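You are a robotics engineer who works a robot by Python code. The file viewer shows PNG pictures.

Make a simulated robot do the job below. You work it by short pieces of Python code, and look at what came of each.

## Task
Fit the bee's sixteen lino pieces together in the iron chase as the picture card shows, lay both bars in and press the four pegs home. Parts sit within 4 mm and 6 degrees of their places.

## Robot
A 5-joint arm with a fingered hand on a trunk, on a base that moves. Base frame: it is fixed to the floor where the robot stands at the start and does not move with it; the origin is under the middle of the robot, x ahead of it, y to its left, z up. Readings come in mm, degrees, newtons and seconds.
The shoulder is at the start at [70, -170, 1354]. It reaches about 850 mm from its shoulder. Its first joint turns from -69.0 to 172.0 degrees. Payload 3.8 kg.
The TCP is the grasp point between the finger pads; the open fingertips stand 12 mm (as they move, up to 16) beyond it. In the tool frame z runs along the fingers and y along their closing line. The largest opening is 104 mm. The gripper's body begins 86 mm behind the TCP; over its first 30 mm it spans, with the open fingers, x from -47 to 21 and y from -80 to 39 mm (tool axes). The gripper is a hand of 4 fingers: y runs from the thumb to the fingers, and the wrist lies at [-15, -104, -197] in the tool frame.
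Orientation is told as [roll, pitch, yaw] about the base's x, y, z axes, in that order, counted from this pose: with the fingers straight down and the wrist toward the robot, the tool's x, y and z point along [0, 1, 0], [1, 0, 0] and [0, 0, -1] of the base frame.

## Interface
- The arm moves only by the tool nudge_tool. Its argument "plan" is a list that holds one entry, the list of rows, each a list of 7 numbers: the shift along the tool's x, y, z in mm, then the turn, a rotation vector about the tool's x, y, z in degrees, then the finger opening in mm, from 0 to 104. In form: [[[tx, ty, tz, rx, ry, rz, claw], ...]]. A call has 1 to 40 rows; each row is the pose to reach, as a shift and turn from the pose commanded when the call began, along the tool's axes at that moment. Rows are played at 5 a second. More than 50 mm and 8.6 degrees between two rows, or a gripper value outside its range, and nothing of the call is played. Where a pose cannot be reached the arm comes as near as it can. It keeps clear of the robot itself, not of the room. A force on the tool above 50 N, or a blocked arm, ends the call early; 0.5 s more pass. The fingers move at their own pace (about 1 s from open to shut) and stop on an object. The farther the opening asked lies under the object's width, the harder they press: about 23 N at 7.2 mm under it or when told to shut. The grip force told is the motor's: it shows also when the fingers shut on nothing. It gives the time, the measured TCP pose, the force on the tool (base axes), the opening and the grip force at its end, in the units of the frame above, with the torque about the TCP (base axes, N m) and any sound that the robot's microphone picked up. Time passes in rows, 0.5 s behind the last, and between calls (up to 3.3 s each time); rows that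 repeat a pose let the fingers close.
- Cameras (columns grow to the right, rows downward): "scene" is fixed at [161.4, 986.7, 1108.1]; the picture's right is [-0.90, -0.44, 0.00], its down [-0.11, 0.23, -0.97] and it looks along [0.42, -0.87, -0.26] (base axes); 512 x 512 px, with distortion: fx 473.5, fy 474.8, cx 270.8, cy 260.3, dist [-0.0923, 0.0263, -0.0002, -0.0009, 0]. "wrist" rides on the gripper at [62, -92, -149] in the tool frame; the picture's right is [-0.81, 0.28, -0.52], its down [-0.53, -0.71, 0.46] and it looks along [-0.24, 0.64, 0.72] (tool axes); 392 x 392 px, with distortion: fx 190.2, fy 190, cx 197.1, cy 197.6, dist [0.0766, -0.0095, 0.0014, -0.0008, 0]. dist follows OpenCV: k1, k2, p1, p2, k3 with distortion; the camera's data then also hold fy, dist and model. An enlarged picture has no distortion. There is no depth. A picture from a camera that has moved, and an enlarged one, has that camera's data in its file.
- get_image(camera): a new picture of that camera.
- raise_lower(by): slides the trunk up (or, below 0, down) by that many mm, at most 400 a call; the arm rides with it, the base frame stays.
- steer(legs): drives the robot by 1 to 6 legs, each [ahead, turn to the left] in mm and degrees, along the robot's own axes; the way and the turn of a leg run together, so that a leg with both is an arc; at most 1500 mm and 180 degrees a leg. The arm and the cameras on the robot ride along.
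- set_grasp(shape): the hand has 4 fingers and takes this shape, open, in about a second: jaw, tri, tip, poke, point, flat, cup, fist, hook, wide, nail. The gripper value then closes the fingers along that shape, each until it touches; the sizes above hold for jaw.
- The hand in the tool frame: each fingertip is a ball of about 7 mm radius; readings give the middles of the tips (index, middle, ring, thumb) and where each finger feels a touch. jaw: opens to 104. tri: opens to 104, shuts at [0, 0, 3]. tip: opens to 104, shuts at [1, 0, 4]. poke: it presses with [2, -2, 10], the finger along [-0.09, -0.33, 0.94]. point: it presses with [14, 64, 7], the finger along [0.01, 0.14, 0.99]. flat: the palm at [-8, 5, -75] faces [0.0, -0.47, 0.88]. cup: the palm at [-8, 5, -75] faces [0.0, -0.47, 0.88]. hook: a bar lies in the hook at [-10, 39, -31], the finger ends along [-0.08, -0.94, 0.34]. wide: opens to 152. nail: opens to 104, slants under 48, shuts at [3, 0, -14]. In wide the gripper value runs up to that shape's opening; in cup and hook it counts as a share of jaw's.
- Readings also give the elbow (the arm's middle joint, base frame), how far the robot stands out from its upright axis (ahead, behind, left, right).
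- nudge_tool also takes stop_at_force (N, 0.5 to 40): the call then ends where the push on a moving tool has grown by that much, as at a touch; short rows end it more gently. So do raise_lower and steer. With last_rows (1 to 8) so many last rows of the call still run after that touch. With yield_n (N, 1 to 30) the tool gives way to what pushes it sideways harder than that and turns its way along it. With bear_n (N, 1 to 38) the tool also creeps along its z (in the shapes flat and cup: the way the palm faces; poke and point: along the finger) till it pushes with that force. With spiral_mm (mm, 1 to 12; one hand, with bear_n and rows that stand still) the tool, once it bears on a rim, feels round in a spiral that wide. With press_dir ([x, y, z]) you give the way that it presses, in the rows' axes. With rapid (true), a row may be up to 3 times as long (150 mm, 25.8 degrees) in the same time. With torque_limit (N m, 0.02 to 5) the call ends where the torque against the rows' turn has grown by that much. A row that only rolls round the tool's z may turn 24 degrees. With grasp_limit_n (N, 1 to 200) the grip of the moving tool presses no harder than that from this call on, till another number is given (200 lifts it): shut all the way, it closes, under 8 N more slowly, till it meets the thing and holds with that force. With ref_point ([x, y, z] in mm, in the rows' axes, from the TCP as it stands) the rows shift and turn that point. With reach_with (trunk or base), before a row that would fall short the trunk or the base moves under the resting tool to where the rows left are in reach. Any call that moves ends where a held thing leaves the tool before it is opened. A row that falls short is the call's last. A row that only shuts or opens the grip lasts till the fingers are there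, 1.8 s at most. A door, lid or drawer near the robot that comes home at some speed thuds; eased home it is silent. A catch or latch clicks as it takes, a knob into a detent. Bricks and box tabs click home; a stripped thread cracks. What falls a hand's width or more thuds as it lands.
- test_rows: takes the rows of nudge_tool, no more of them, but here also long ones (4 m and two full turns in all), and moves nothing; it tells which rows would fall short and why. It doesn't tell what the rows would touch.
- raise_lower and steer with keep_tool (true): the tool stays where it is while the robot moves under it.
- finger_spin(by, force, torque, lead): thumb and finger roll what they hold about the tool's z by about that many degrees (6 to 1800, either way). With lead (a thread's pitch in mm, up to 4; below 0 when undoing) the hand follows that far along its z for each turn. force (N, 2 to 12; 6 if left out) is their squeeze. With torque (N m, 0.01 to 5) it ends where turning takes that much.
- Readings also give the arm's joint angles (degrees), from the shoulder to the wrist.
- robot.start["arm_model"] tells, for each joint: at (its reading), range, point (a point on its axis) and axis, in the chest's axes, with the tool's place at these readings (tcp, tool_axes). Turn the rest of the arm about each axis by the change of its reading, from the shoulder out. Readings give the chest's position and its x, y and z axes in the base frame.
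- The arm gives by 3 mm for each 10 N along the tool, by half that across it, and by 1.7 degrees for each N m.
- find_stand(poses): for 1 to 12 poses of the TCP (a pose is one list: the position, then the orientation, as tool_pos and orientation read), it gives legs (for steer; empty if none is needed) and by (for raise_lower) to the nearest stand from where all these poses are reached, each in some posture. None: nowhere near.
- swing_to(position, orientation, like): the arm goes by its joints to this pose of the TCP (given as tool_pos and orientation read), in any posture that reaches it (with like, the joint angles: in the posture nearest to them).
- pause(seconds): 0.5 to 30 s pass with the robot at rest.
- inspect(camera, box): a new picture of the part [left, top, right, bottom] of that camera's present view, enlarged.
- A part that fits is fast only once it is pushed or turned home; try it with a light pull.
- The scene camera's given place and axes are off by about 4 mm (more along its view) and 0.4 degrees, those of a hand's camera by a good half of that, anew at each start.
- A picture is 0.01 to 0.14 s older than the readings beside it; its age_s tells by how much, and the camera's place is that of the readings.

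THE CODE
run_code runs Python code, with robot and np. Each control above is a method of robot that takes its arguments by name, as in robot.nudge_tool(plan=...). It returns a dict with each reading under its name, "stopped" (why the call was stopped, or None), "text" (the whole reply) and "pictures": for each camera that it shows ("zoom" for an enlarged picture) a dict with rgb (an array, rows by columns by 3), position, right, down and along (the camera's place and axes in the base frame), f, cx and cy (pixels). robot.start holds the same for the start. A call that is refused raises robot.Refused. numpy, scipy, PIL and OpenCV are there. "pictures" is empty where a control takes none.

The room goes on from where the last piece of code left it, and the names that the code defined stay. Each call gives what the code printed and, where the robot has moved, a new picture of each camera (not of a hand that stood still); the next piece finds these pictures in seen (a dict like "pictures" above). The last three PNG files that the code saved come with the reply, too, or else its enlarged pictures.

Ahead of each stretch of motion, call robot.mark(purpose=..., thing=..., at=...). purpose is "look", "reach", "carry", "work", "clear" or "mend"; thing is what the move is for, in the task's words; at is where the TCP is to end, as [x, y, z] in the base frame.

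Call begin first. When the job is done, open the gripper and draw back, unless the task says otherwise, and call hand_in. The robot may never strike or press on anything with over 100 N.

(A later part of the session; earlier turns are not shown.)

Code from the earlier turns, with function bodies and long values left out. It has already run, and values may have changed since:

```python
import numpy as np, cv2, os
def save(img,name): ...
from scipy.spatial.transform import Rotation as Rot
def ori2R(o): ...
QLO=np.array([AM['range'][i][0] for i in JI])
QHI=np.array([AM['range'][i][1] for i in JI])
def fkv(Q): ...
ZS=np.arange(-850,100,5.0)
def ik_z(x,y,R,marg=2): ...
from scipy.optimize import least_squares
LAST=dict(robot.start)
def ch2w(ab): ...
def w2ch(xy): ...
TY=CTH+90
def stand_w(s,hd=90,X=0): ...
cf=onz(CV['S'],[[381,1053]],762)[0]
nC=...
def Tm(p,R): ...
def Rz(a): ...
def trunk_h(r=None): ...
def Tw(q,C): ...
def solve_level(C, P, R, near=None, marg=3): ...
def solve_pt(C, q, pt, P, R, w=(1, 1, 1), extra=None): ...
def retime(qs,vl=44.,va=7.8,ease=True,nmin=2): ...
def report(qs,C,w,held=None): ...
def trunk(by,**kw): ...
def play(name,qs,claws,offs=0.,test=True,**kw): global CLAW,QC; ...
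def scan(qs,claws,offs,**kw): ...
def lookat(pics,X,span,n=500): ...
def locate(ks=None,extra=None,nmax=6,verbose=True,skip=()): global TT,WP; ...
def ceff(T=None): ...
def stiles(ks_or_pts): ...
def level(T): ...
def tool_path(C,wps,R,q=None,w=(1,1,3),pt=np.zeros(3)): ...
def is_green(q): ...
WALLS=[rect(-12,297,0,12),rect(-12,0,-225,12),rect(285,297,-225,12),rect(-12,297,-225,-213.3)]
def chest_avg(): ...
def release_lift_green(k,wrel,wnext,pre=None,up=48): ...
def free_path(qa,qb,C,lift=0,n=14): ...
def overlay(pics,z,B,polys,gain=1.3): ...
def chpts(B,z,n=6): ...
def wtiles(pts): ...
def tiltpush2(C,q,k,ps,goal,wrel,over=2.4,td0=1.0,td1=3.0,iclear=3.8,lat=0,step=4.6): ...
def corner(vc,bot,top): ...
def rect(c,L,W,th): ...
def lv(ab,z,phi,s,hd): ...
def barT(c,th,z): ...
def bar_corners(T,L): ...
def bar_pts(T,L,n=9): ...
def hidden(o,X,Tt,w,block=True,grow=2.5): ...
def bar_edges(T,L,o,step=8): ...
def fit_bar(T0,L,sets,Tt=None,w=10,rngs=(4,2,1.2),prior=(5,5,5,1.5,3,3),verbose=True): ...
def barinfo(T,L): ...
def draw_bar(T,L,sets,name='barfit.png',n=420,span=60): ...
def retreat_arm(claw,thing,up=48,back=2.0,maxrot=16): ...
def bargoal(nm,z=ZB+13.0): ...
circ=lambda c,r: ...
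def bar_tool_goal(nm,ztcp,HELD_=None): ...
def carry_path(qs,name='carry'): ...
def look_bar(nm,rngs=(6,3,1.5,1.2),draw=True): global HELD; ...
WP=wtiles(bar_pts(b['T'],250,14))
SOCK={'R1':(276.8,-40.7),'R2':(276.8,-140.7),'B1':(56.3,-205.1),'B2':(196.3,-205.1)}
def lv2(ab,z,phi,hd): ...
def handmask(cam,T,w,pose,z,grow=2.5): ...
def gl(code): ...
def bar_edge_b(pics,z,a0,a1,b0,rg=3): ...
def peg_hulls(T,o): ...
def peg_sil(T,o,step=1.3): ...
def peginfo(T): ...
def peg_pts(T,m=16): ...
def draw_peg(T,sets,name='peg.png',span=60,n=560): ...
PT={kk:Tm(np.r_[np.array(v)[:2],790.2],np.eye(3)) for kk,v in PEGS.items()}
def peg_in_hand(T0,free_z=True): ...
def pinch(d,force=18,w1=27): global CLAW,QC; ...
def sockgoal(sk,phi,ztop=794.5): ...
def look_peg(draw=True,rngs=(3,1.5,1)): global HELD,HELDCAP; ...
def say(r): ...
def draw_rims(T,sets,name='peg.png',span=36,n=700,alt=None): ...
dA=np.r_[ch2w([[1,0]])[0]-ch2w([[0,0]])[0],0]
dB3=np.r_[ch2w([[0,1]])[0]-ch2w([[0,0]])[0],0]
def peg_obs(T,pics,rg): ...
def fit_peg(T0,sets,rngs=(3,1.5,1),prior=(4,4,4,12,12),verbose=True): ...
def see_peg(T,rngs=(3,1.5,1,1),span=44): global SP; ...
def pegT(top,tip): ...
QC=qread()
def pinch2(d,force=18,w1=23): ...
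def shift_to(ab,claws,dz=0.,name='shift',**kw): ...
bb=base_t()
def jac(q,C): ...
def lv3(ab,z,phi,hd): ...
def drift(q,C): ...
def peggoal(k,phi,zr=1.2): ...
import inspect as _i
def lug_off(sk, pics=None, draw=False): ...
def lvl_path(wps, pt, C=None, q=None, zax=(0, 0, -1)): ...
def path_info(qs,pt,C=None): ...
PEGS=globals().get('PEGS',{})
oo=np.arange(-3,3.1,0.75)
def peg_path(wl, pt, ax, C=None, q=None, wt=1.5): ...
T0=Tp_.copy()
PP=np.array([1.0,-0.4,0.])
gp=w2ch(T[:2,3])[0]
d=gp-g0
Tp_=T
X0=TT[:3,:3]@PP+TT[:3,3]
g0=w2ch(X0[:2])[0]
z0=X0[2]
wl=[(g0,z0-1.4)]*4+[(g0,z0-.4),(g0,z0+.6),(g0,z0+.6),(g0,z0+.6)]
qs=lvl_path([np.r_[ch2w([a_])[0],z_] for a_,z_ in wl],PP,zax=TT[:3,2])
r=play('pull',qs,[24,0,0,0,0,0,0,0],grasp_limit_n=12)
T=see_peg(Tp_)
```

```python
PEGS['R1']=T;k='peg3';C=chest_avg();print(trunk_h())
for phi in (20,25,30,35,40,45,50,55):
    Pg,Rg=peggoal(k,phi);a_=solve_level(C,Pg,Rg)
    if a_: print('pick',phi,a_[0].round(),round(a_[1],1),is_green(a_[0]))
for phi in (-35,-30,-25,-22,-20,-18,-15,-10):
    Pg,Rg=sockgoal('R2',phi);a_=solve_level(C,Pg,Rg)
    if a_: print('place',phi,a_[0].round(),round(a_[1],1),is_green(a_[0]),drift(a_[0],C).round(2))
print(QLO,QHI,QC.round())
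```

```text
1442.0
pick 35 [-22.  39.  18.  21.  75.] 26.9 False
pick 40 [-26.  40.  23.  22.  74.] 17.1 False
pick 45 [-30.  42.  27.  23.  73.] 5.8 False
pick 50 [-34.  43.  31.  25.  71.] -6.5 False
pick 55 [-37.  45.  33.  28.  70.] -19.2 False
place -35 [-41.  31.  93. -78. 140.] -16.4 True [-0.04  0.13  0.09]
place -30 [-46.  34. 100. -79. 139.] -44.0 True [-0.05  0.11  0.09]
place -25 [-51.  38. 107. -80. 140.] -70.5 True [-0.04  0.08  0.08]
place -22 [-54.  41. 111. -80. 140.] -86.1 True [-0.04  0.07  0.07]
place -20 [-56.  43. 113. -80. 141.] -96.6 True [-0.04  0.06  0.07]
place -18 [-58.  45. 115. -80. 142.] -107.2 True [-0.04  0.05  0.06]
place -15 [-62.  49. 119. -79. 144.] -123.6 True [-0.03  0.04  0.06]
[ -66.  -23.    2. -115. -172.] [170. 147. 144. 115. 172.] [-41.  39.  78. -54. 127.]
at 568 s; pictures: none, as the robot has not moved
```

```python
for phi in (70,74,77,80,84):
    Pg,Rg=peggoal(k,phi);a_=solve_level(C,Pg,Rg)
    if a_: print('pick',phi,a_[0].round(),round(a_[1],1),is_green(a_[0]))
PHI=77;Rg=ori2R([0,0,TY+PHI]);Pg=PT[k][:3,3]+[0,0,2.3]-Rg[:,0]*0.9+Rg[:,1]*0.4
C=ceff();q,dh=solve_level(C,Pg,Rg);print(q,dh)
P0=TT[:3,3].copy()
ql=tool_path(C,[P0+[0,0,z] for z in (-0.5,-0.5,8,22)],TT[:3,:3])
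fp=free_path(ql[-1],q,C,lift=10)
qs=np.r_[ql[:3],retime(np.r_[ql[2:3],fp],vl=26,va=7.5)]
report(qs,C,30);path_info(qs,np.zeros(3))
cl=[30]*len(qs);print(scan(qs,cl,oo))
```

```text
pick 70 [-45.  50.  39.  36.  65.] -58.3 False
pick 74 [-46.  51.  39.  39.  63.] -68.8 False
pick 77 [-48.  52.  40.  40.  62.] -76.6 False
pick 80 [-49.  54.  40.  42.  61.] -84.5 False
pick 84 [-51.  55.  41.  45.  59.] -94.9 False
[-47.73  52.41  39.97  40.32  62.23] -74.80228559226157
rows 19 lowest [785.0, 785.0, 794.0, 801.0, 810.0, 815.0, 821.0, 825.0, 830.0, 835.0, 837.0, 838.0, 838.0, 838.0, 840.0, 844.0, 850.0, 854.0, 857.0] card 142.0 tilt 8.0 elbow X,z max 437.0 1310.0
    [278.6 -41.3] 796.8 [ -0.5  -0.2 -24.5]
    [278.6 -41.3] 796.8 [ -0.5  -0.2 -24.5]
    [278.6 -41.3] 805.3 [ -0.3  -0.6 -24.5]
    [276.7 -44.8] 812.5 [  0.3  -0.9 -25.2]
    [280.  -35.1] 822.2 [ -0.2  -1.5 -22.7]
    [273.5 -21.4] 826.7 [ -0.5  -0.4 -15.6]
    [270.5  -8.3] 832.1 [-1.2  0.7 -8.6]
    [267.7   3.3] 837.4 [-1.9  1.8 -1.5]
    [264.7  13.8] 842.6 [-2.4  3.   5.5]
    [261.8  23.2] 847.6 [-2.8  4.2 12.5]
    [261.8  29.6] 850.7 [-2.8  5.6 19.5]
    [265.5  32.6] 851.7 [-2.2  7.  26.6]
    [271.   34.7] 852.3 [-1.3  7.9 33.8]
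    [277.6  36. ] 852.7 [-0.1  8.  41. ]
    [283.6  38.3] 854.3 [ 0.9  7.1 48.1]
    [288.7  41.7] 857.6 [ 1.3  5.3 55.1]
    [293.8  45.2] 862.2 [ 1.   2.9 61.8]
    [297.3  47. ] 865.9 [ 0.4  1.  66.1]
    [299.2  47.6] 867.9 [ 0.   0.  68.3]
[0, 0, 0, 0, 0, 0, 0, 3, 4]
at 568 s; pictures: scene, wrist
```

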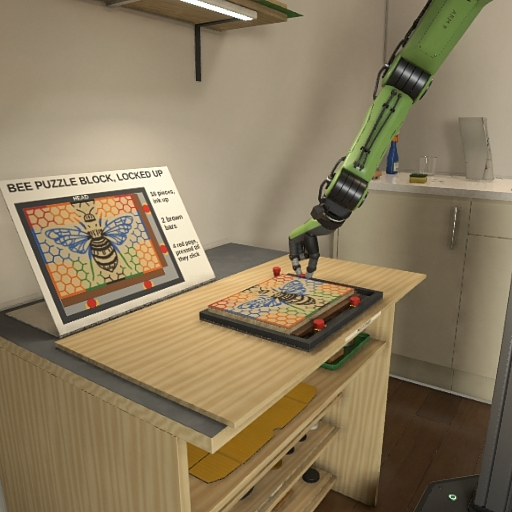

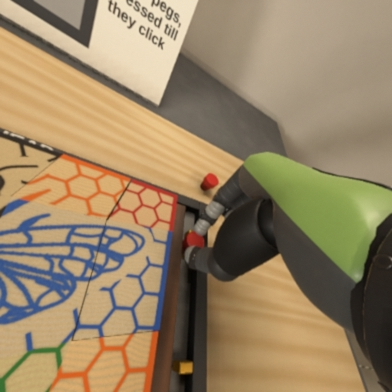

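```python
qs=np.r_[ql,retime(fp,vl=26,va=7.5)[1:]]
report(qs,C,30);s_=scan(qs,[30]*len(qs),oo);print(s_)
assert s_[4]==0
robot.mark(purpose='reach',thing='fourth peg',at=[float(v) for v in Pg])
r=play('over',qs,30,-0.4*np.minimum(1,np.maximum(0,np.arange(len(qs))-3)/2));say(r)
T,sp=peg_in_hand(PT[k]);print(peginfo(T));Tp_=T
```

```text
rows 18 lowest [785.0, 785.0, 794.0, 807.0, 814.0, 820.0, 825.0, 829.0, 834.0, 837.0, 838.0, 838.0, 838.0, 840.0, 844.0, 850.0, 854.0, 857.0] card 142.0 tilt 8.0 elbow X,z max 437.0 1310.0
[0, 0, 0, 0, 0, 0, 0, 3, 3]
over t 574.0 stop None pos [624.9, -3.2, 868.8] ori [0.0, 0.1, 68.2] F [-0.8, -1.0, -0.3] w 31.0 ff 0.0
  dq [-0.17  0.09  0.33 -0.32  0.17]
   wrist_force: [-0.8, -1.0, -0.3] | torque: [-0.01, 0.0, -0.01] | gripper_width: 31.0 | finger_force: 0.0 | fingertips: [[0.3, 23.2, 3.8], [-8.9, -4.0, -47.6], [-25.2, -6.2, -55.1], [-0.2, -23.1, 2.8]]
locate [('redR', 0.3), ('boR', 0.7), ('orTR', 0.4), ('biR', 0.4), ('grR', 0.3), ('head', 1.0)] tool [624.32  -3.91 868.39] [-0.13  0.06 68.15] vs reading [-0.58 -0.71 -0.41]
  peg top [299.8  46.9] z 790.7 tip [299.8  46.9] tilt 0.0 [(63, 58), (17, 17), (15, 7), (53, 49), (6, 6), (5, 0)]
  in tool [ 0.09 -0.82 77.74] wrist only [ 0.19 -0.95 77.39] tips [0.3, 23.2, 3.8] [-0.2, -23.1, 2.8]
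top [299.8  46.9] z 790.7 tip [299.8  46.9] tilt 0.0
at 574 s; pictures: scene, wrist, peg.png
```

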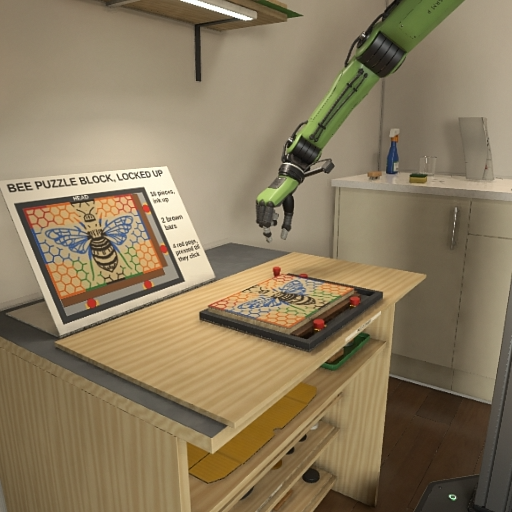

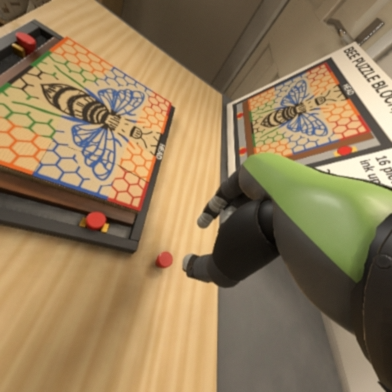

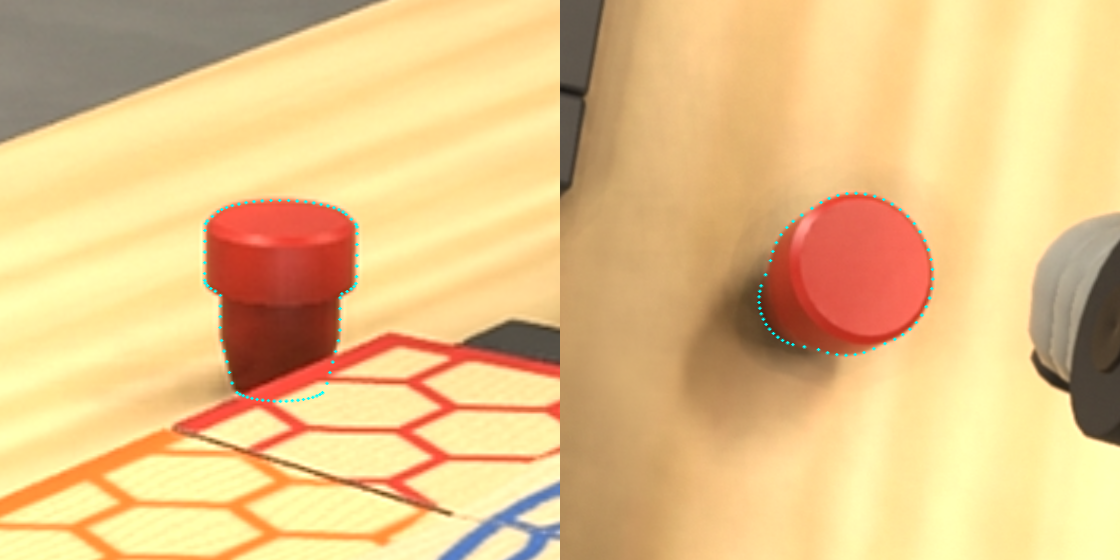

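```python
PT[k]=Tp_
trunk(-75.0)
T,sp=peg_in_hand(PT[k]);print(peginfo(T));Tp_=T
```

```text
trunk -75.0 t 575.4 stop None pos [624.4, -3.5, 794.3] ori [-0.2, 0.0, 68.0] F [0.1, -0.2, 0.8] w 31.0 ff 0.2
  skip head 0.92 1.0
locate [('redR', 0.5), ('boR', 0.7), ('orTR', 0.5), ('biR', 0.3), ('grR', 0.2)] tool [624.39  -3.57 793.33] [-0.2   0.01 68.02] vs reading [-0.01 -0.07 -0.97]
  peg top [299.8  46.9] z 790.7 tip [299.8  46.9] tilt 0.0 [(65, 60), (11, 7), (13, 5), (65, 59), (20, 17), (7, 7)]
  in tool [-0.14 -1.22  2.67] wrist only [-0.44 -0.83  3.44] tips [0.3, 23.2, 3.8] [-0.2, -23.1, 2.8]
top [299.8  46.9] z 790.7 tip [299.8  46.9] tilt 0.0
at 575 s; pictures: scene, wrist, peg.png
```

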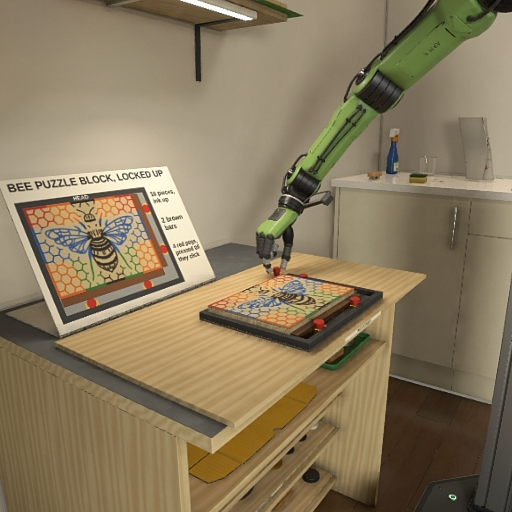

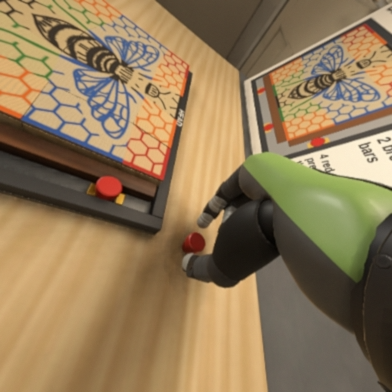

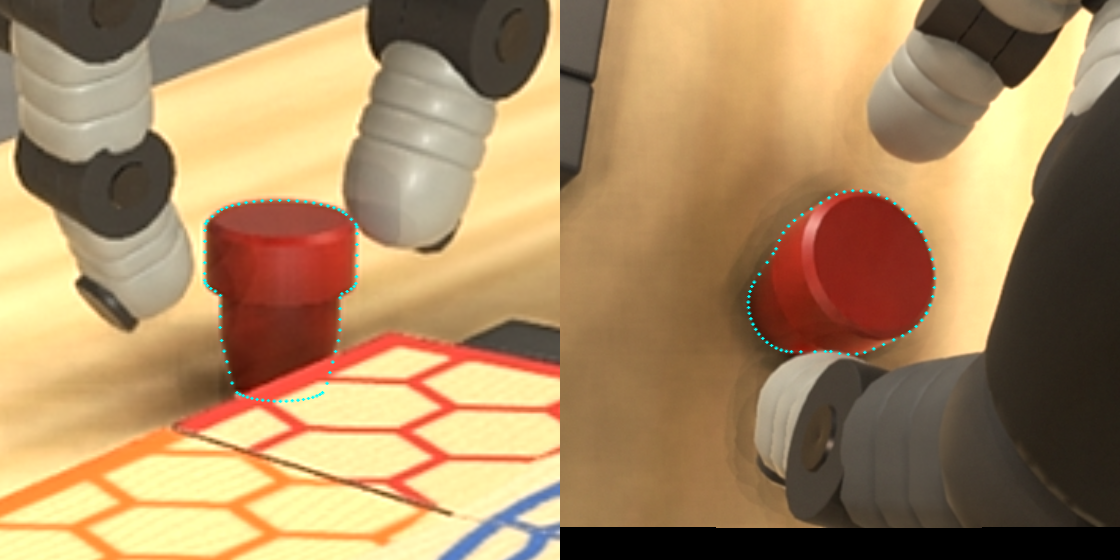

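```python
P0=TT[:3,3].copy();D=TT[:3,:3]@np.array([-0.8,-0.7,0.2])
qs=lvl_path([P0+D*.6,P0+D],np.zeros(3),zax=TT[:3,2]);qs=np.r_[qs,qs[-1:],qs[-1:]]
r=play('pinch',qs,[27,24,0,0],grasp_limit_n=10);say(r)
T=see_peg(Tp_)
```

```text
pinch t 576.9 stop None pos [625.6, -3.9, 794.3] ori [-0.2, 0.0, 68.0] F [0.0, 0.7, 0.8] w 16.1 ff 10.5
  dq [ 0.08 -0.02  0.08 -0.15 -0.23]
   wrist_force: [0.0, 0.7, 0.8] | mean force: [-0.15, 0.18, 0.58] | torque: [0.06, -0.02, 0.0] | gripper_width: 16.1 | finger_force: 10.5 | fingertips: [[0.2, 13.5, 4.4], [-9.0, -3.8, -48.9], [-24.6, -7.6, -56.8], [-0.1, -15.6, 3.1]] | touch: [[0.3, 8.7, 3.6], -, -, [0.3, -9.4, 3.9]]
  skip head 0.92 1.0
locate [('redR', 0.5), ('boR', 0.6), ('orTR', 0.6), ('biR', 0.3), ('grR', 0.2)] tool [624.48  -4.36 793.46] [-0.17  0.02 68.03] vs reading [-1.12 -0.46 -0.84]
  peg top [299.9  47.3] z 790.7 tip [299.6  47.3] tilt 0.7 [(47, 41), (14, 6), (11, 11), (45, 40), (13, 13), (6, 5)]
  in tool [-0.18 -0.52  2.76] TCP [299.32  47.21] 793.5
at 577 s; pictures: scene, wrist, peg.png
```

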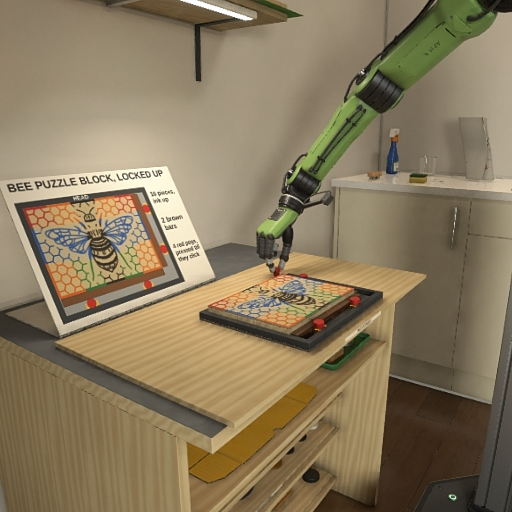

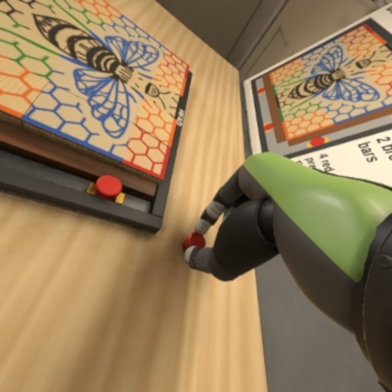

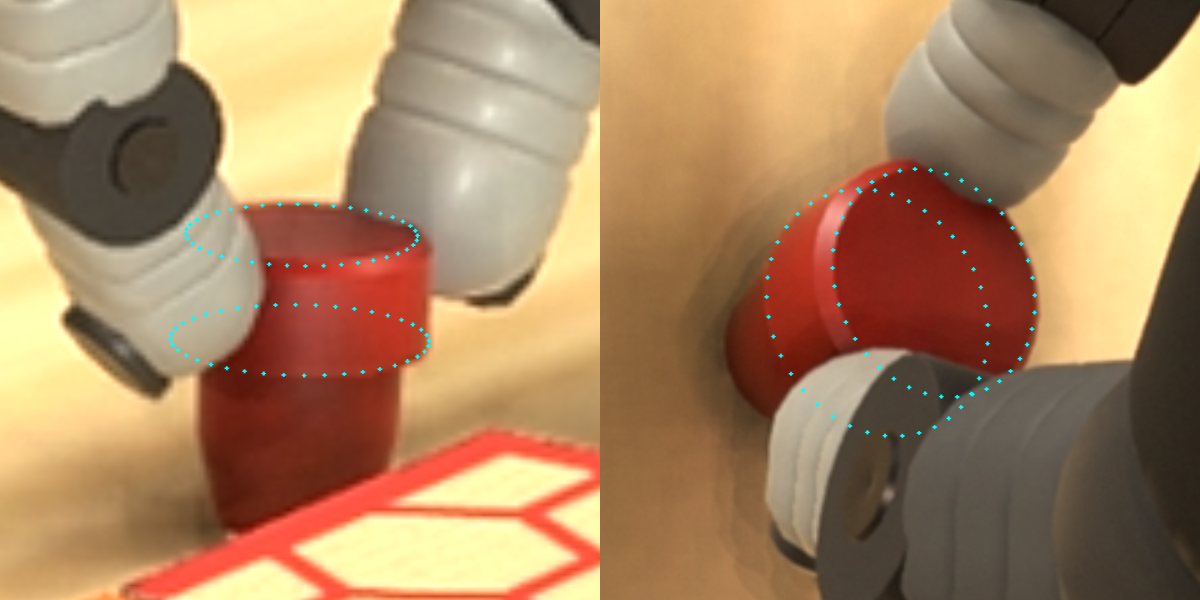

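```python
HELD=np.linalg.inv(TT)@T
hp=np.array([[x,y,z] for x in(-9,9) for y in(-9,9) for z in (0,-22)])@HELD[:3,:3].T+HELD[:3,3]
sk='R2';C=ceff()
for phi in (-27,-25,-24,-23,-22,-20):
    Pg,Rg=sockgoal(sk,phi);a_=solve_level(C,Pg,Rg)
    if a_: print('place',phi,a_[0].round(),round(a_[1],1),is_green(a_[0]))
PHI=-24;Pg,Rg=sockgoal(sk,PHI);q,dh=solve_level(C,Pg,Rg)
P0=TT[:3,3].copy();tipT=HELD[:3,3]-HELD[:3,2]*22
ql=tool_path(C,[P0+[0,0,z] for z in (2.5,9,20,33)],level(TT),w=(1,1,1))
qh=solve_pt(C,q,np.zeros(3),Pg+[0,0,33],Rg,(1,1,3))
fp=free_path(ql[-1],qh,C,lift=22)
qs=np.r_[ql,retime(fp,vl=24,va=7)[1:]]
report(qs,C,LAST['gripper_width'],hp);path_info(qs,tipT)
print(scan(qs,0,oo))
```

```text
place -27 [-48.  36. 104. -79. 139.] 21.5 True
place -25 [-50.  38. 106. -80. 139.] 11.1 True
place -24 [-51.  39. 108. -80. 139.] 5.9 True
place -23 [-52.  39. 109. -80. 139.] 0.7 True
place -22 [-53.  40. 110. -80. 140.] -4.4 True
place -20 [-55.  42. 112. -80. 140.] -14.8 True
rows 24 lowest [771.0, 777.0, 788.0, 801.0, 809.0, 815.0, 820.0, 824.0, 826.0, 826.0, 826.0, 825.0, 824.0, 823.0, 823.0, 822.0, 822.0, 822.0, 821.0, 819.0, 816.0, 811.0, 807.0, 805.0] card 97.0 tilt 9.0 elbow X,z max 484.0 1309.0
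    [299.6  47.1] 771.2 [ 0.3  0.1 68.2]
    [299.7  46.6] 777.7 [ 1.2  0.5 68.7]
    [299.8  45.9] 788.7 [ 2.9  1.1 69.7]
    [299.9  45. ] 801.8 [ 5.   1.6 70.8]
    [285.7  60.5] 809.9 [ 3.9  4.1 68. ]
    [268.8  73.3] 816.7 [ 2.5  6.5 64.2]
    [249.   82.2] 821.8 [ 0.7  8.4 59.2]
    [227.3  87.1] 825.4 [-1.4  9.2 54. ]
    [205.5  87.6] 827.6 [-3.2  8.8 48.8]
    [187.4  82.5] 827.9 [-4.5  7.7 43.6]
    [173.5  72.6] 827.0 [-5.3  6.1 38.4]
    [163.7  58.7] 826.0 [-5.5  4.4 33.3]
    [159.4  40.8] 824.7 [-5.1  2.7 27.9]
    [160.6  20. ] 823.9 [-4.4  1.1 22.4]
    [167.9  -1.5] 823.3 [-3.5  0.  16.8]
    [179.5 -21.1] 822.8 [-2.8 -0.7 11.4]
    [193.4 -39.2] 822.5 [-2.1 -1.2  6. ]
    [209.1 -55.8] 822.2 [-1.5 -1.7  0.3]
    [225.3 -71.7] 821.3 [-0.8 -2.1 -5.9]
    [240.7 -87.8] 819.5 [  0.   -2.5 -12.6]
    [ 253.7 -103.6] 816.5 [  0.8  -2.6 -19.3]
    [ 265.6 -120.4] 811.9 [  1.5  -2.6 -26. ]
    [ 273.  -132.9] 807.8 [  1.8  -2.4 -30.5]
    [ 276.4 -139.4] 805.5 [  1.9  -2.2 -32.6]
[5, 0, 0, 0, 0, 0, 0, 1, 12]
at 577 s; pictures: scene, wrist
```

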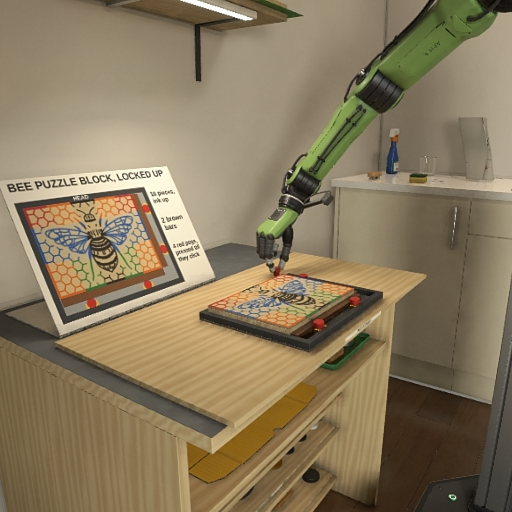

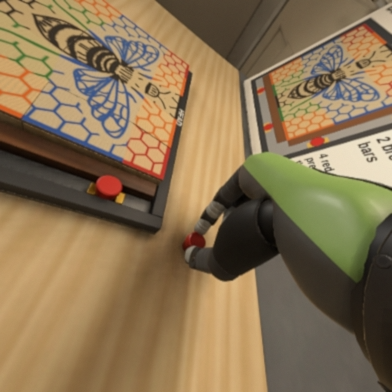

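```python
PHI=-23;Pg,Rg=sockgoal(sk,PHI);q,dh=solve_level(C,Pg,Rg);qh=solve_pt(C,q,np.zeros(3),Pg+[0,0,33],Rg,(1,1,3))
def straight_path(qa,qb,C,lift=20,n=14,wp=.25,wt=.12):
    Ta,Tb=Tw(qa,C),Tw(qb,C);u=np.linspace(0,1,n+1)[1:-1]
    pr=Ta[:3,3]+u[:,None]*(Tb[:3,3]-Ta[:3,3]);pr[:,2]+=lift*np.sin(np.pi*u)**0.7
    def f(x):
        Q=np.r_[[qa],x.reshape(-1,5),[qb]];p,R,_=fkv(Q[1:-1]);p=p@C[:3,:3].T+C[:3,3];R=C[:3,:3]@R
        return np.r_[np.diff(Q,axis=0).ravel(),np.diff(Q,2,axis=0).ravel()*2,((p-pr)*[wp,wp,.6]).ravel(),R[:,:2,2].ravel()*57*wt]
    lo,hi=np.tile(QLO+2,n-1),np.tile(QHI-2,n-1)
    x0=(qa+u[:,None]*(qb-qa)).ravel();s=least_squares(f,np.clip(x0,lo+.1,hi-.1),bounds=(lo,hi),max_nfev=100)
    return np.r_[[qa],s.x.reshape(-1,5),[qb]]
fp=straight_path(ql[-1],qh,C,lift=24)
qs=np.r_[ql,retime(fp,vl=24,va=7)[1:]]
report(qs,C,LAST['gripper_width'],hp);path_info(qs,tipT)
print(scan(qs,0,oo))
```

```text
rows 27 lowest [771.0, 777.0, 788.0, 801.0, 800.0, 797.0, 795.0, 793.0, 791.0, 791.0, 792.0, 794.0, 798.0, 802.0, 808.0, 815.0, 820.0, 823.0, 824.0, 824.0, 822.0, 820.0, 817.0, 814.0, 810.0, 807.0, 805.0] card 109.0 tilt 32.0 elbow X,z max 468.0 1286.0
    [299.6  47.1] 771.2 [ 0.3  0.1 68.2]
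    [299.7  46.6] 777.7 [ 1.2  0.5 68.7]
    [299.8  45.9] 788.7 [ 2.9  1.1 69.7]
    [299.9  45. ] 801.8 [ 5.   1.6 70.8]
    [296.3  55.6] 800.7 [ 1.5  5.6 69.8]
    [291.9  62.5] 798.9 [-2.1  8.9 68.2]
    [287.6  66.7] 797.2 [-5.9 11.5 66.1]
    [283.4  68.7] 796.2 [-9.8 13.3 63.6]
    [276.6  67.9] 795.1 [-13.6  14.1  60.5]
    [270.7  66.1] 795.8 [-17.4  14.2  57.2]
    [267.   60.8] 796.8 [-20.8  13.6  53.3]
    [265.7  53.4] 799.3 [-24.   12.7  49.1]
    [265.6  44. ] 803.8 [-26.9  11.3  44.8]
    [269.7  30.6] 808.8 [-29.2   9.7  40. ]
    [275.9  13.1] 814.6 [-30.7   7.6  34.6]
    [283.7  -8.3] 820.9 [-31.1   5.2  28.4]
    [291.  -29.7] 825.8 [-30.    2.8  22.1]
    [294.5 -48. ] 828.3 [-27.7   0.5  16.1]
    [294.6 -63.1] 828.6 [-24.6  -1.4  10.2]
    [292.7 -76. ] 827.5 [-21.   -2.9   4.3]
    [290.1 -87.5] 825.4 [-17.1  -3.9  -1.5]
    [287.1 -98.3] 822.6 [-13.1  -4.5  -7.5]
    [ 284.2 -108.7] 819.2 [ -9.2  -4.5 -13.5]
    [ 281.4 -118.9] 815.1 [ -5.4  -4.1 -19.5]
    [ 278.8 -129.1] 810.5 [ -1.8  -3.2 -25.6]
    [ 277.2 -136. ] 807.2 [  0.5  -2.4 -29.6]
    [ 276.5 -139.6] 805.5 [  1.6  -1.9 -31.6]
[0, 0, 0, 0, 0, 0, 0, 0, 0]
at 577 s; pictures: scene, wrist
```

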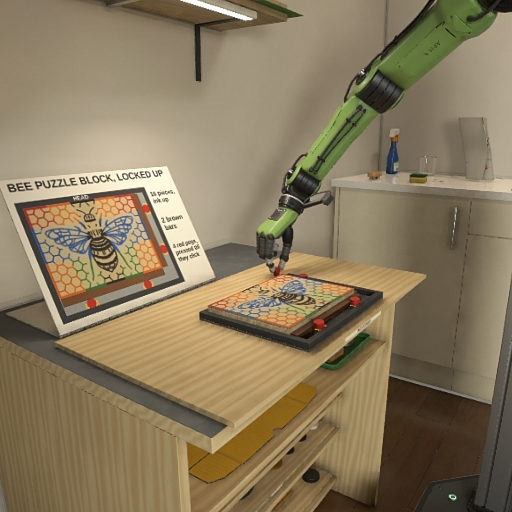

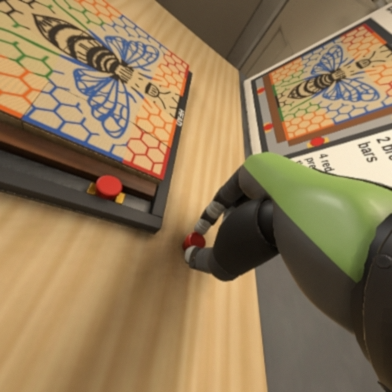

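```python
fp=free_path(ql[-1],qh,C,lift=22)
qs=np.r_[ql,retime(fp,vl=24,va=7)[1:]]
report(qs,C,LAST['gripper_width'],hp);s_=scan(qs,0,oo);print(s_);assert s_[4]==0
robot.mark(purpose='carry',thing='fourth peg',at=[float(v) for v in Pg])
r=play('carry',qs,0,-0.3*np.minimum(1,np.maximum(0,np.arange(len(qs))-3)/2));say(r)
T=look_peg();print(peginfo(T),SOCK[sk]);im=lug_off(sk,draw=True)
```

```text
rows 24 lowest [771.0, 777.0, 788.0, 801.0, 809.0, 815.0, 820.0, 824.0, 826.0, 826.0, 826.0, 825.0, 824.0, 823.0, 823.0, 822.0, 822.0, 821.0, 821.0, 819.0, 816.0, 811.0, 807.0, 805.0] card 97.0 tilt 9.0 elbow X,z max 484.0 1309.0
[3, 0, 0, 0, 0, 0, 0, 2, 12]
carry t 578.7 stop stopped in row 7: the held thing left the tool; the commanded pose is now the measured one pos [645.4, 11.0, 835.2] ori [3.6, 5.0, 66.6] F [-0.6, 0.1, -0.3] w 0.0 ff 3.7
  dq [  0.87  17.49 -69.54 122.51 -69.54]
   wrist_force: [-0.6, 0.1, -0.3] | torque: [0.02, 0.03, 0.02] | gripper_width: 0.0 | finger_force: 3.7 | fingertips: [[1.4, 7.2, 3.7], [-8.9, -4.7, -48.2], [-25.5, -8.3, -55.1], [-0.4, -7.0, 3.2]] | stopped in row 7: the held thing left the tool; the commanded pose is now the measured one
locate [('redR', 0.7), ('boR', 0.6), ('orTR', 0.7), ('biR', 0.3), ('head', 0.9), ('thor', 0.7)] tool [644.27  10.79 835.05] [ 3.76  5.04 66.67] vs reading [-1.13 -0.21 -0.15]
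  few edges
  in hand [-0.2 -0.5  2.8] [-0.01 -0.01 -1.  ]
top [282.1  64.3] z 832.3 tip [283.3  62.3] tilt 6.0 (276.8, -140.7)
at 579 s; pictures: scene, wrist, peg.png, lug.png
```

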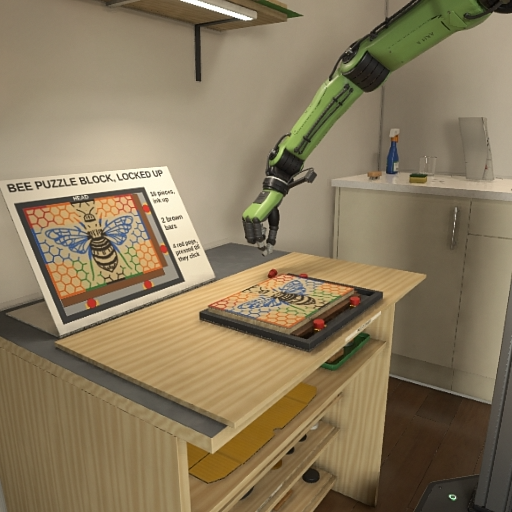

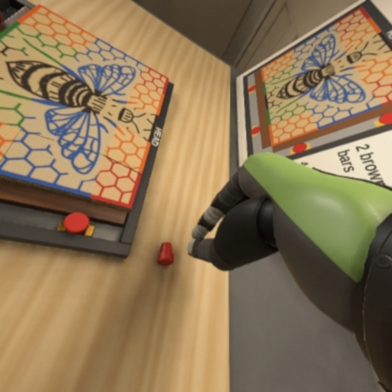

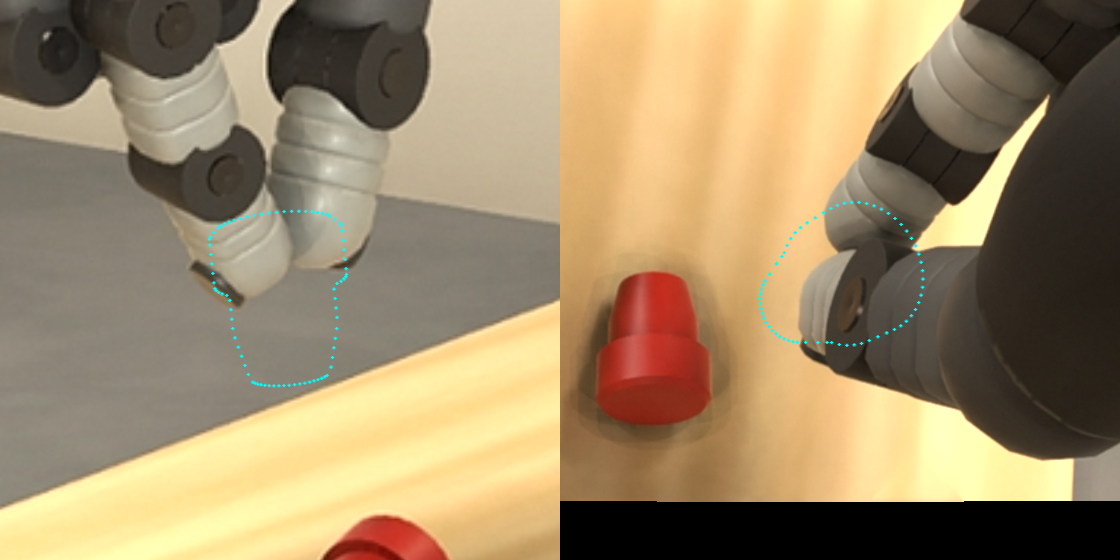

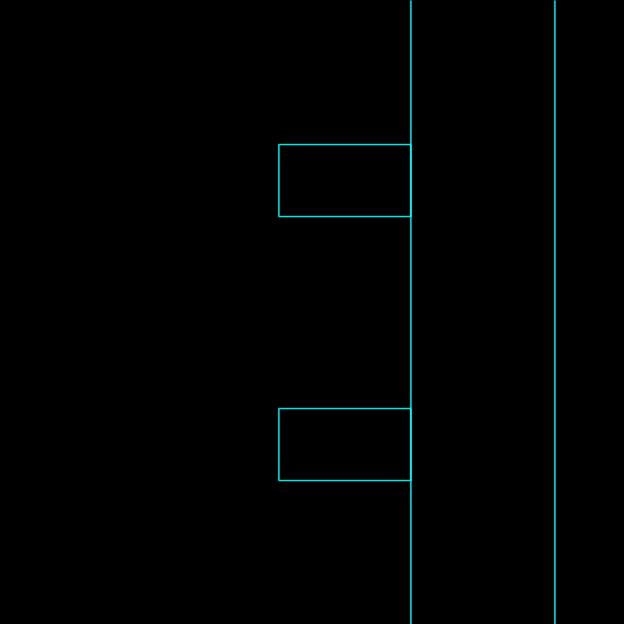

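```python
B=(250,340,15,100,8)
locate(extra=chpts(B,778,5))
im1=overlay(WP,778,B,WALLS,gain=1.2)
sp=stiles(chpts(B,778,5));vc=lookat(sp,np.r_[ch2w([[298,58]])[0],778],90,680)
save(np.concatenate([im1,np.clip(vc['rgb'],0,255).astype(np.uint8)],1),'ov.png')
```

```text
locate [('redR', 0.7), ('boR', 0.6), ('orTR', 0.7), ('biR', 0.3), ('head', 0.9), ('thor', 0.6)] tool [644.27  10.79 835.05] [ 3.76  5.04 66.67] vs reading [-1.13 -0.21 -0.15]
at 579 s; pictures: ov.png
```

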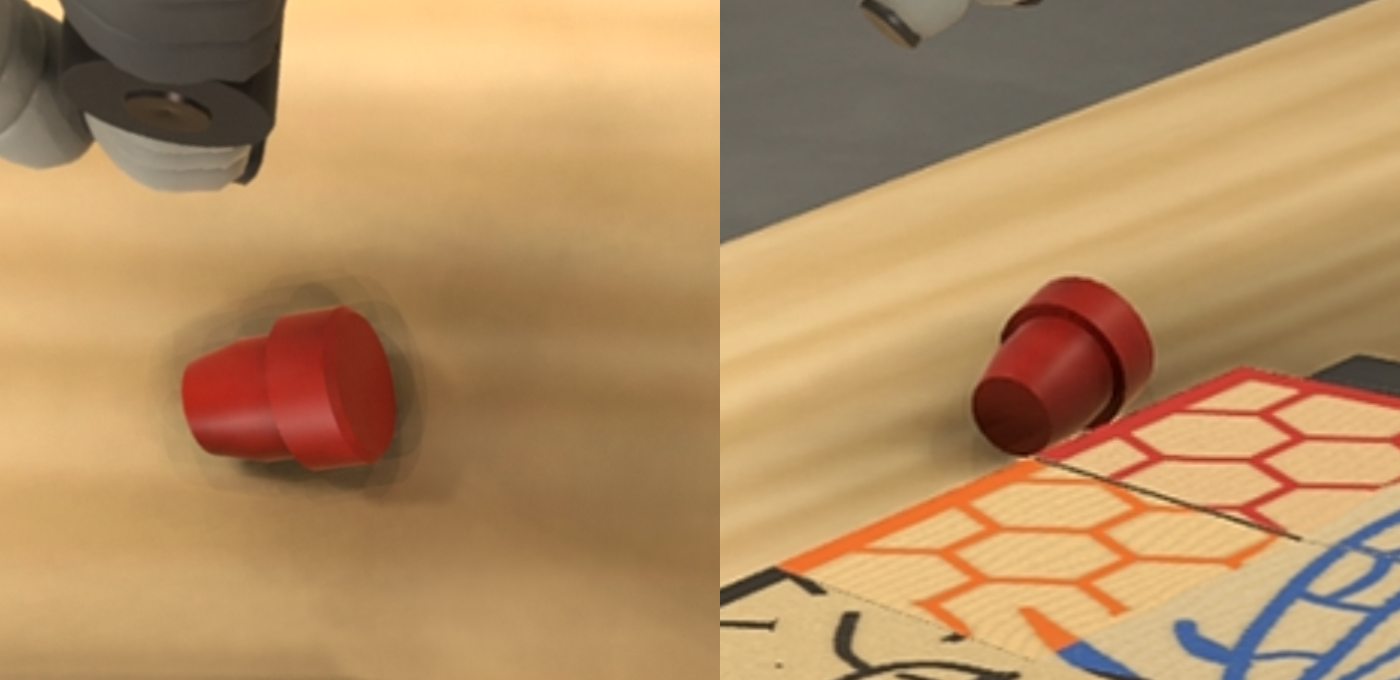

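```python
def lyingT(ab,z,az,el):
    u=(dA*np.cos(np.radians(az))+dB3*np.sin(np.radians(az)))*np.cos(np.radians(el))+np.array([0,0,np.sin(np.radians(el))])
    y=np.cross([0,0,1],u);y/=np.linalg.norm(y);return Tm(np.r_[ch2w([ab])[0],z],np.stack([np.cross(y,u),y,u],1))
def lyinginfo(T):
    u=T[:3,2];return 'top %s z %.1f az %.1f el %.1f'%(w2ch(T[:2,3])[0].round(1),T[2,3],np.degrees(np.arctan2(u@dB3,u@dA)),np.degrees(np.arcsin(u[2])))
def sil_pts(T,m=14): return np.array([[x,y,z] for x in(-m,m) for y in(-m,m) for z in (6,-27)])@T[:3,:3].T+T[:3,3]
T0=lyingT((295,52.5),779.7,7,15)
sp=stiles(sil_pts(T0))
T=fit_peg(T0,[sp,WP],rngs=(3,2,1.2,1),prior=(4,4,4,12,12));print(lyinginfo(T));draw_peg(T,[sp,WP],span=50);TL=T
```

```text
peg top [295.8  51. ] z 780.7 tip [274.9  50.2] tilt 72.2 [(40, 37), (0, 0), (21, 21), (80, 80), (15, 12), (12, 7)]
top [295.8  51. ] z 780.7 az 2.2 el 17.8
at 579 s; pictures: peg.png
```

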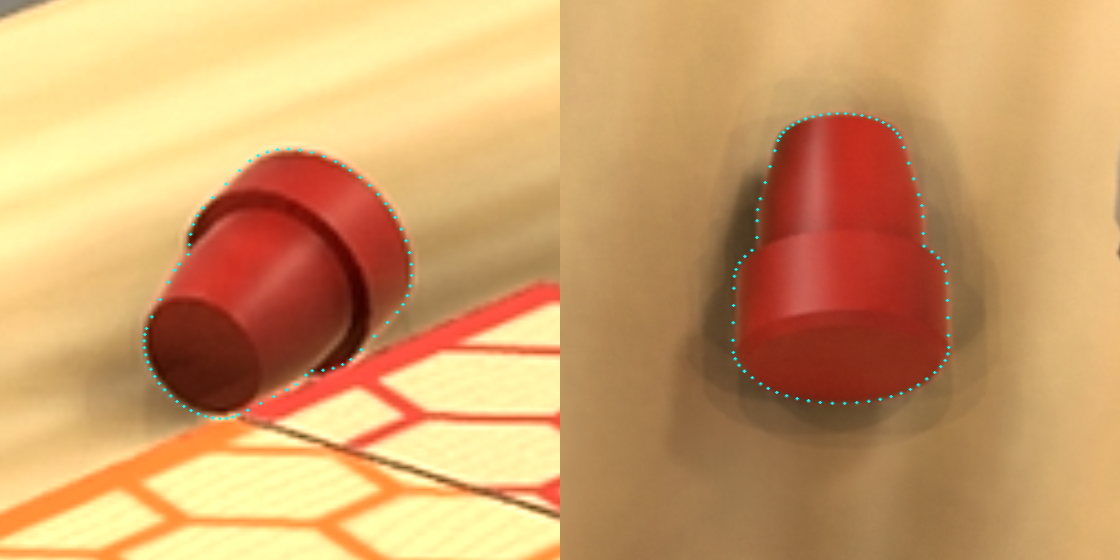

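```python
def tiltR(phi,al):
    # hand yaw phi, then its back leans to the right of the pinch line by al degrees (about the pinch line)
    R=ori2R([0,0,TY+phi]);return R@Rot.from_rotvec([0,al,0],degrees=True).as_matrix()
R=tiltR(0,40);print('back dir a,b,z',(-R[:,2])@dA,(-R[:,2])@dB3,-R[2,2])
def allik(C,P,R):
    Rc=C[:3,:3].T@R;pc=C[:3,:3].T@(np.array(P,float)-C[:3,3])
    return [(round(float(C[2,3]+pc[2]-z)),q.round().tolist()) for z,q in ik_z(pc[0],pc[1],Rc,3)]
C=chest_avg();print(C[2,3],ZS.min(),ZS.max())
PB=np.array([0.5,-0.4,3.5])
HC=TL[:3,3]-TL[:3,2]*4.3
for al in (0,20,30,35,40,45,50):
    R=tiltR(2.2,al);print('pick',al,allik(C,HC-R@PB,R))
G=np.r_[ch2w([SOCK['R2']])[0],799.5-4.3]
for phi in (-20,-10,0,10,20):
  for al in (-25,-32,-40):
    R=tiltR(phi,al);print('place',phi,al,allik(C,G-R@PB,R))
```

```text
back dir a,b,z 0.6427876096865239 -2.012404837807042e-14 0.7660444431189781
1367.4 -850.0 95.0
pick 0 [(1417, [-41.0, 46.0, 60.0, -26.0, 116.0])]
pick 20 []
pick 30 []
pick 35 []
pick 40 []
pick 45 []
pick 50 []
place -20 -25 [(1467, [-26.0, 27.0, 75.0, -84.0, 105.0])]
place -20 -32 [(1467, [-21.0, 27.0, 69.0, -88.0, 99.0])]
place -20 -40 [(1453, [-16.0, 27.0, 65.0, -94.0, 93.0])]
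place -10 -25 [(1406, [-36.0, 33.0, 94.0, -90.0, 103.0])]
place -10 -32 [(1402, [-32.0, 32.0, 91.0, -96.0, 97.0])]
place -10 -40 [(1386, [-28.0, 32.0, 89.0, -104.0, 90.0])]
place 0 -25 [(1353, [-45.0, 39.0, 109.0, -93.0, 102.0])]
place 0 -32 [(1346, [-41.0, 37.0, 107.0, -100.0, 95.0])]
place 0 -40 [(1327, [-37.0, 37.0, 107.0, -109.0, 88.0])]
place 10 -25 [(1306, [-55.0, 47.0, 121.0, -93.0, 104.0])]
place 10 -32 [(1299, [-49.0, 45.0, 120.0, -101.0, 96.0])]
place 10 -40 [(1277, [-45.0, 44.0, 120.0, -111.0, 87.0])]
place 20 -25 []
place 20 -32 [(1257, [-59.0, 54.0, 130.0, -101.0, 100.0])]
place 20 -40 [(1236, [-54.0, 52.0, 131.0, -111.0, 90.0])]
at 579 s; pictures: none, as the robot has not moved
```

```python
print(bb)
for al in (5,8,10,12,15):
    R=tiltR(2.2,al);print('pick',al,allik(C,HC-R@PB,R))
def Cst(s,hd,X=None):
    bw=stand_w(s,hd,bb[0] if X is None else X);return Tm([bw[0],bw[1],1354],Rz(bw[2]))
for s in (51,0,-50,-100,-150,-200):
    Cs=Cst(s,bb[2])
    print('s',s)
    for al in (20,30,40):
        R=tiltR(2.2,al);print('  pick',al,allik(Cs,HC-R@PB,R))
    for phi in (-20,-10,0,10,20):
        R=tiltR(phi,-35);print('  place',phi,allik(Cs,G-R@PB,R))
```

```text
[-16.48  51.39  89.74]
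pick 5 []
pick 8 []
pick 10 []
pick 12 []
pick 15 []
s 51
  pick 20 []
  pick 30 []
  pick 40 []
  place -20 [(1463, [-19.0, 27.0, 67.0, -90.0, 97.0])]
  place -10 [(1397, [-30.0, 31.0, 90.0, -99.0, 94.0])]
  place 0 [(1340, [-39.0, 37.0, 107.0, -103.0, 92.0])]
  place 10 [(1292, [-48.0, 44.0, 120.0, -105.0, 92.0])]
  place 20 [(1250, [-57.0, 53.0, 130.0, -105.0, 96.0])]
s 0
  pick 20 []
  pick 30 []
  pick 40 []
  place -20 [(1437, [-14.0, 28.0, 71.0, -97.0, 94.0])]
  place -10 [(1375, [-24.0, 32.0, 92.0, -106.0, 91.0])]
  place 0 [(1323, [-31.0, 37.0, 107.0, -110.0, 88.0])]
  place 10 [(1281, [-38.0, 43.0, 119.0, -111.0, 86.0])]
  place 20 [(1247, [-45.0, 49.0, 128.0, -110.0, 85.0])]
s -50
  pick 20 []
  pick 30 []
  pick 40 []
  place -20 [(1400, [-10.0, 29.0, 75.0, -106.0, 92.0])]
  place -10 []
  place 0 []
  place 10 []
  place 20 []
s -100
  pick 20 []
  pick 30 []
  pick 40 []
  place -20 []
  place -10 []
  place 0 []
  place 10 []
  place 20 []
s -150
  pick 20 [(1388, [-24.0, 46.0, 60.0, -25.0, 119.0]), (1270, [-60.0, 79.0, 89.0, -36.0, 163.0])]
  pick 30 []
  pick 40 []
  place -20 []
  place -10 []
  place 0 []
  place 10 []
  place 20 []
s -200
  pick 20 [(1426, [-5.0, 39.0, 38.0, -17.0, 103.0])]
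  pick 30 []
  pick 40 []
  place -20 []
  place -10 []
  place 0 []
  place 10 []
  place 20 []
at 579 s; pictures: none, as the robot has not moved
```

```python
import types
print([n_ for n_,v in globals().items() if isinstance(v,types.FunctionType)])
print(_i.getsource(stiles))
B=(-150,520,-280,260,1.4)
sp=stiles(chpts((-100,480,-250,200),768,8))
save(overlay(sp,768.1,B,WALLS,gain=1.0),'ov.png')
print(w2ch(cf[:2]),cf,nC)
```

```text
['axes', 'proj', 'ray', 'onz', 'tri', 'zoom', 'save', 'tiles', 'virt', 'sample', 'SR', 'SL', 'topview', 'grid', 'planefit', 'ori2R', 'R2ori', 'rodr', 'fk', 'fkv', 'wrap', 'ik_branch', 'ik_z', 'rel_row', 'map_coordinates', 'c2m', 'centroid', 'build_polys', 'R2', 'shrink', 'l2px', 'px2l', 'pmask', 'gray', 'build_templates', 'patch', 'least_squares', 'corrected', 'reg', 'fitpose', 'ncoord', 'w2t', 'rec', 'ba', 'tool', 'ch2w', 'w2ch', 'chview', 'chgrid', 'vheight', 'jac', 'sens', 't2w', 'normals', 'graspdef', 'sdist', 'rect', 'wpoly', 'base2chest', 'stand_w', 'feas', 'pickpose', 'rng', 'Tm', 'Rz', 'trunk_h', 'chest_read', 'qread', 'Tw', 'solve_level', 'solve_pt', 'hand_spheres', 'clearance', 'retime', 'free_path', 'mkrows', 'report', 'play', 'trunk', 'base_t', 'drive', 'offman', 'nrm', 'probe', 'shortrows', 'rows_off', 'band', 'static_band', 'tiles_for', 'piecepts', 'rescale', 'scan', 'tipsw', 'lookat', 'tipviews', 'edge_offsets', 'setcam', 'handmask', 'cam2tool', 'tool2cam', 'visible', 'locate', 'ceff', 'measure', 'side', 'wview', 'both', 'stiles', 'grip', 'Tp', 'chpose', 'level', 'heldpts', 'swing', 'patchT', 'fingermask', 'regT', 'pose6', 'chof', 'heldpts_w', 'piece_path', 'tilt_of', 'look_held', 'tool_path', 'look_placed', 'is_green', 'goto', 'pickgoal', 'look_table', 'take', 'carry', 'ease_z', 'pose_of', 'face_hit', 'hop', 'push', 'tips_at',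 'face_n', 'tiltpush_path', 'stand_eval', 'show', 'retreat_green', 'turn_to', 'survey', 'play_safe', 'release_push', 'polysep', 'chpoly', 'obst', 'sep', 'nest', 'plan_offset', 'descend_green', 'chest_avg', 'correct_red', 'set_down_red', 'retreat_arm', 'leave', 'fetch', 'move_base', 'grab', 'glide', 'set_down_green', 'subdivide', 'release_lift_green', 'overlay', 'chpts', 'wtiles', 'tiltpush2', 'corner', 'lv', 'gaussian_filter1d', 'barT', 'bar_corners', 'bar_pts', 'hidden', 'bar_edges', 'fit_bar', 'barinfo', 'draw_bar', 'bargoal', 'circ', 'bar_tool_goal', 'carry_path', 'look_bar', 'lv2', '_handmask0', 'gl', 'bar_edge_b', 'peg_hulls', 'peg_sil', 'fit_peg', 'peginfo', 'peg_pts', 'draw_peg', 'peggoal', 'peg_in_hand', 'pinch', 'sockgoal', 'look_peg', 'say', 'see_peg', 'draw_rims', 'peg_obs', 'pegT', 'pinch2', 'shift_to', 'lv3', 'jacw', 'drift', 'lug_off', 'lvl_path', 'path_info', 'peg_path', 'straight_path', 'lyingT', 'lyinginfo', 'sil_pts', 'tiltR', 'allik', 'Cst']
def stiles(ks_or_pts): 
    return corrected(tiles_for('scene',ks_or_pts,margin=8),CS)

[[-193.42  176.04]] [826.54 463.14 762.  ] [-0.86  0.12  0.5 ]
at 579 s; pictures: ov.png
```

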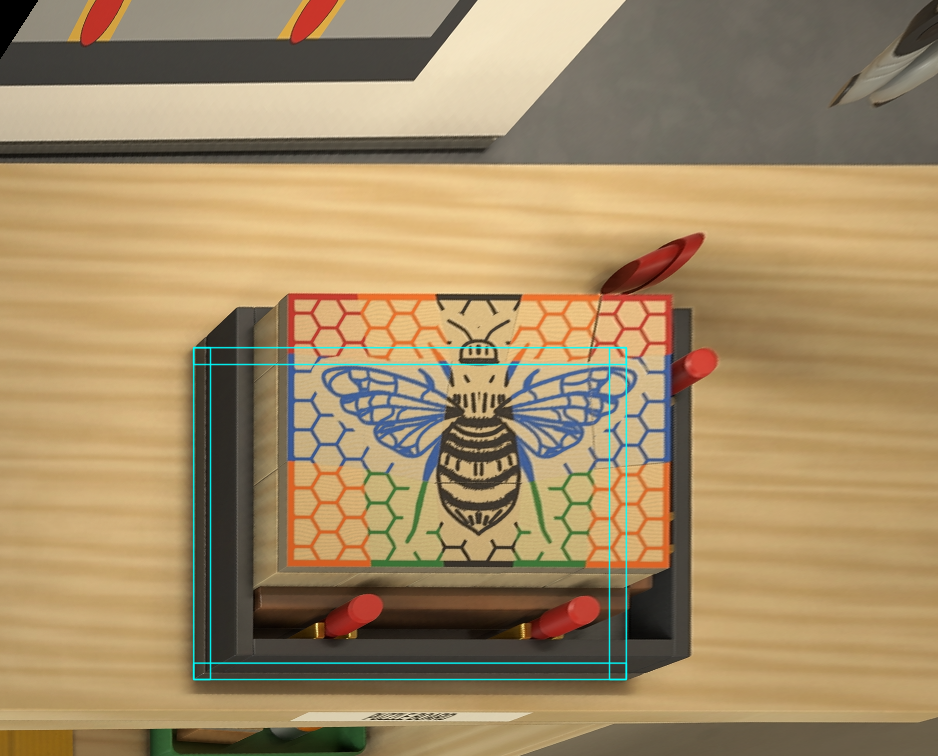

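```python
def tip_spheres(w):
    h=w/2
    return np.array([[1,h+7,4,7.3],[0,-h-8,3,8.3],[3,h+14,-12,10],[0,-h-14,-15,10.5],[8,h*.5+30,-35,12],[12,30,-70,13],[-10,33,-45,10],[-9,-4,-48,8],[-27,30,-48,10],[-25,-7,-55,8],[0,-h*0.7-26,-50,15],[-12,-50,-95,38],[-12,15,-90,36],[-15,-80,-160,45],[62,-92,-149,27],[-15,-104,-197,55]],float)
def world_clear(T,w,skip=0):
    S=tip_spheres(w)[skip:];c=S[:,:3]@T[:3,:3].T+T[:3,3];r=S[:,3];ab=w2ch(c[:,:2]);out=[c[:,2]-r-768.1]
    for (a0,a1,b0,b1,zt) in ((-12,297,-225,12,786),(0,253,-182,0,796.2),(267,287,-51,-31,795)):
        d=np.stack([np.maximum(0,np.maximum(a0-ab[:,0],ab[:,0]-a1)),np.maximum(0,np.maximum(b0-ab[:,1],ab[:,1]-b1)),np.maximum(0,c[:,2]-zt)],1);out.append(np.linalg.norm(d,axis=1)-r)
    out.append(np.where(ab[:,0]-r<215,(c-cf)@nC-r,999));out=np.array(out);i=np.unravel_index(out.argmin(),out.shape);return out.min(),i
res=[]
for a_ in (240,280,320,360,400):
  for b_ in (-100,-30,50,90):
    if a_<340 and b_<40: continue
    for phi in (-50,-40,-30,-20,-10,0,10,20):
      for al in (-60,-66,-72):
        R=tiltR(phi,al);P=np.r_[ch2w([[a_,b_]])[0],786.2]-R@PB
        cl,i=world_clear(Tm(P,R),19,skip=2)
        if cl<7: continue
        for h,q in allik(C,P,R):
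            if 1250<h<1480: res.append((a_,b_,phi,al,round(cl),int(i[1]),h,q))
for r_ in res: print(r_)
```

```text
(280, 50, -30, -60, 14, 0, 1279, [14.0, 48.0, 18.0, -94.0, 57.0])
(280, 90, -20, -60, 14, 0, 1265, [8.0, 50.0, 27.0, -91.0, 53.0])
(320, 50, -30, -60, 14, 0, 1297, [14.0, 48.0, 9.0, -85.0, 58.0])
(320, 90, -20, -60, 14, 0, 1289, [7.0, 49.0, 19.0, -83.0, 54.0])
(360, 90, -20, -60, 14, 0, 1304, [7.0, 48.0, 11.0, -75.0, 55.0])
at 579 s; pictures: none, as the robot has not moved
```

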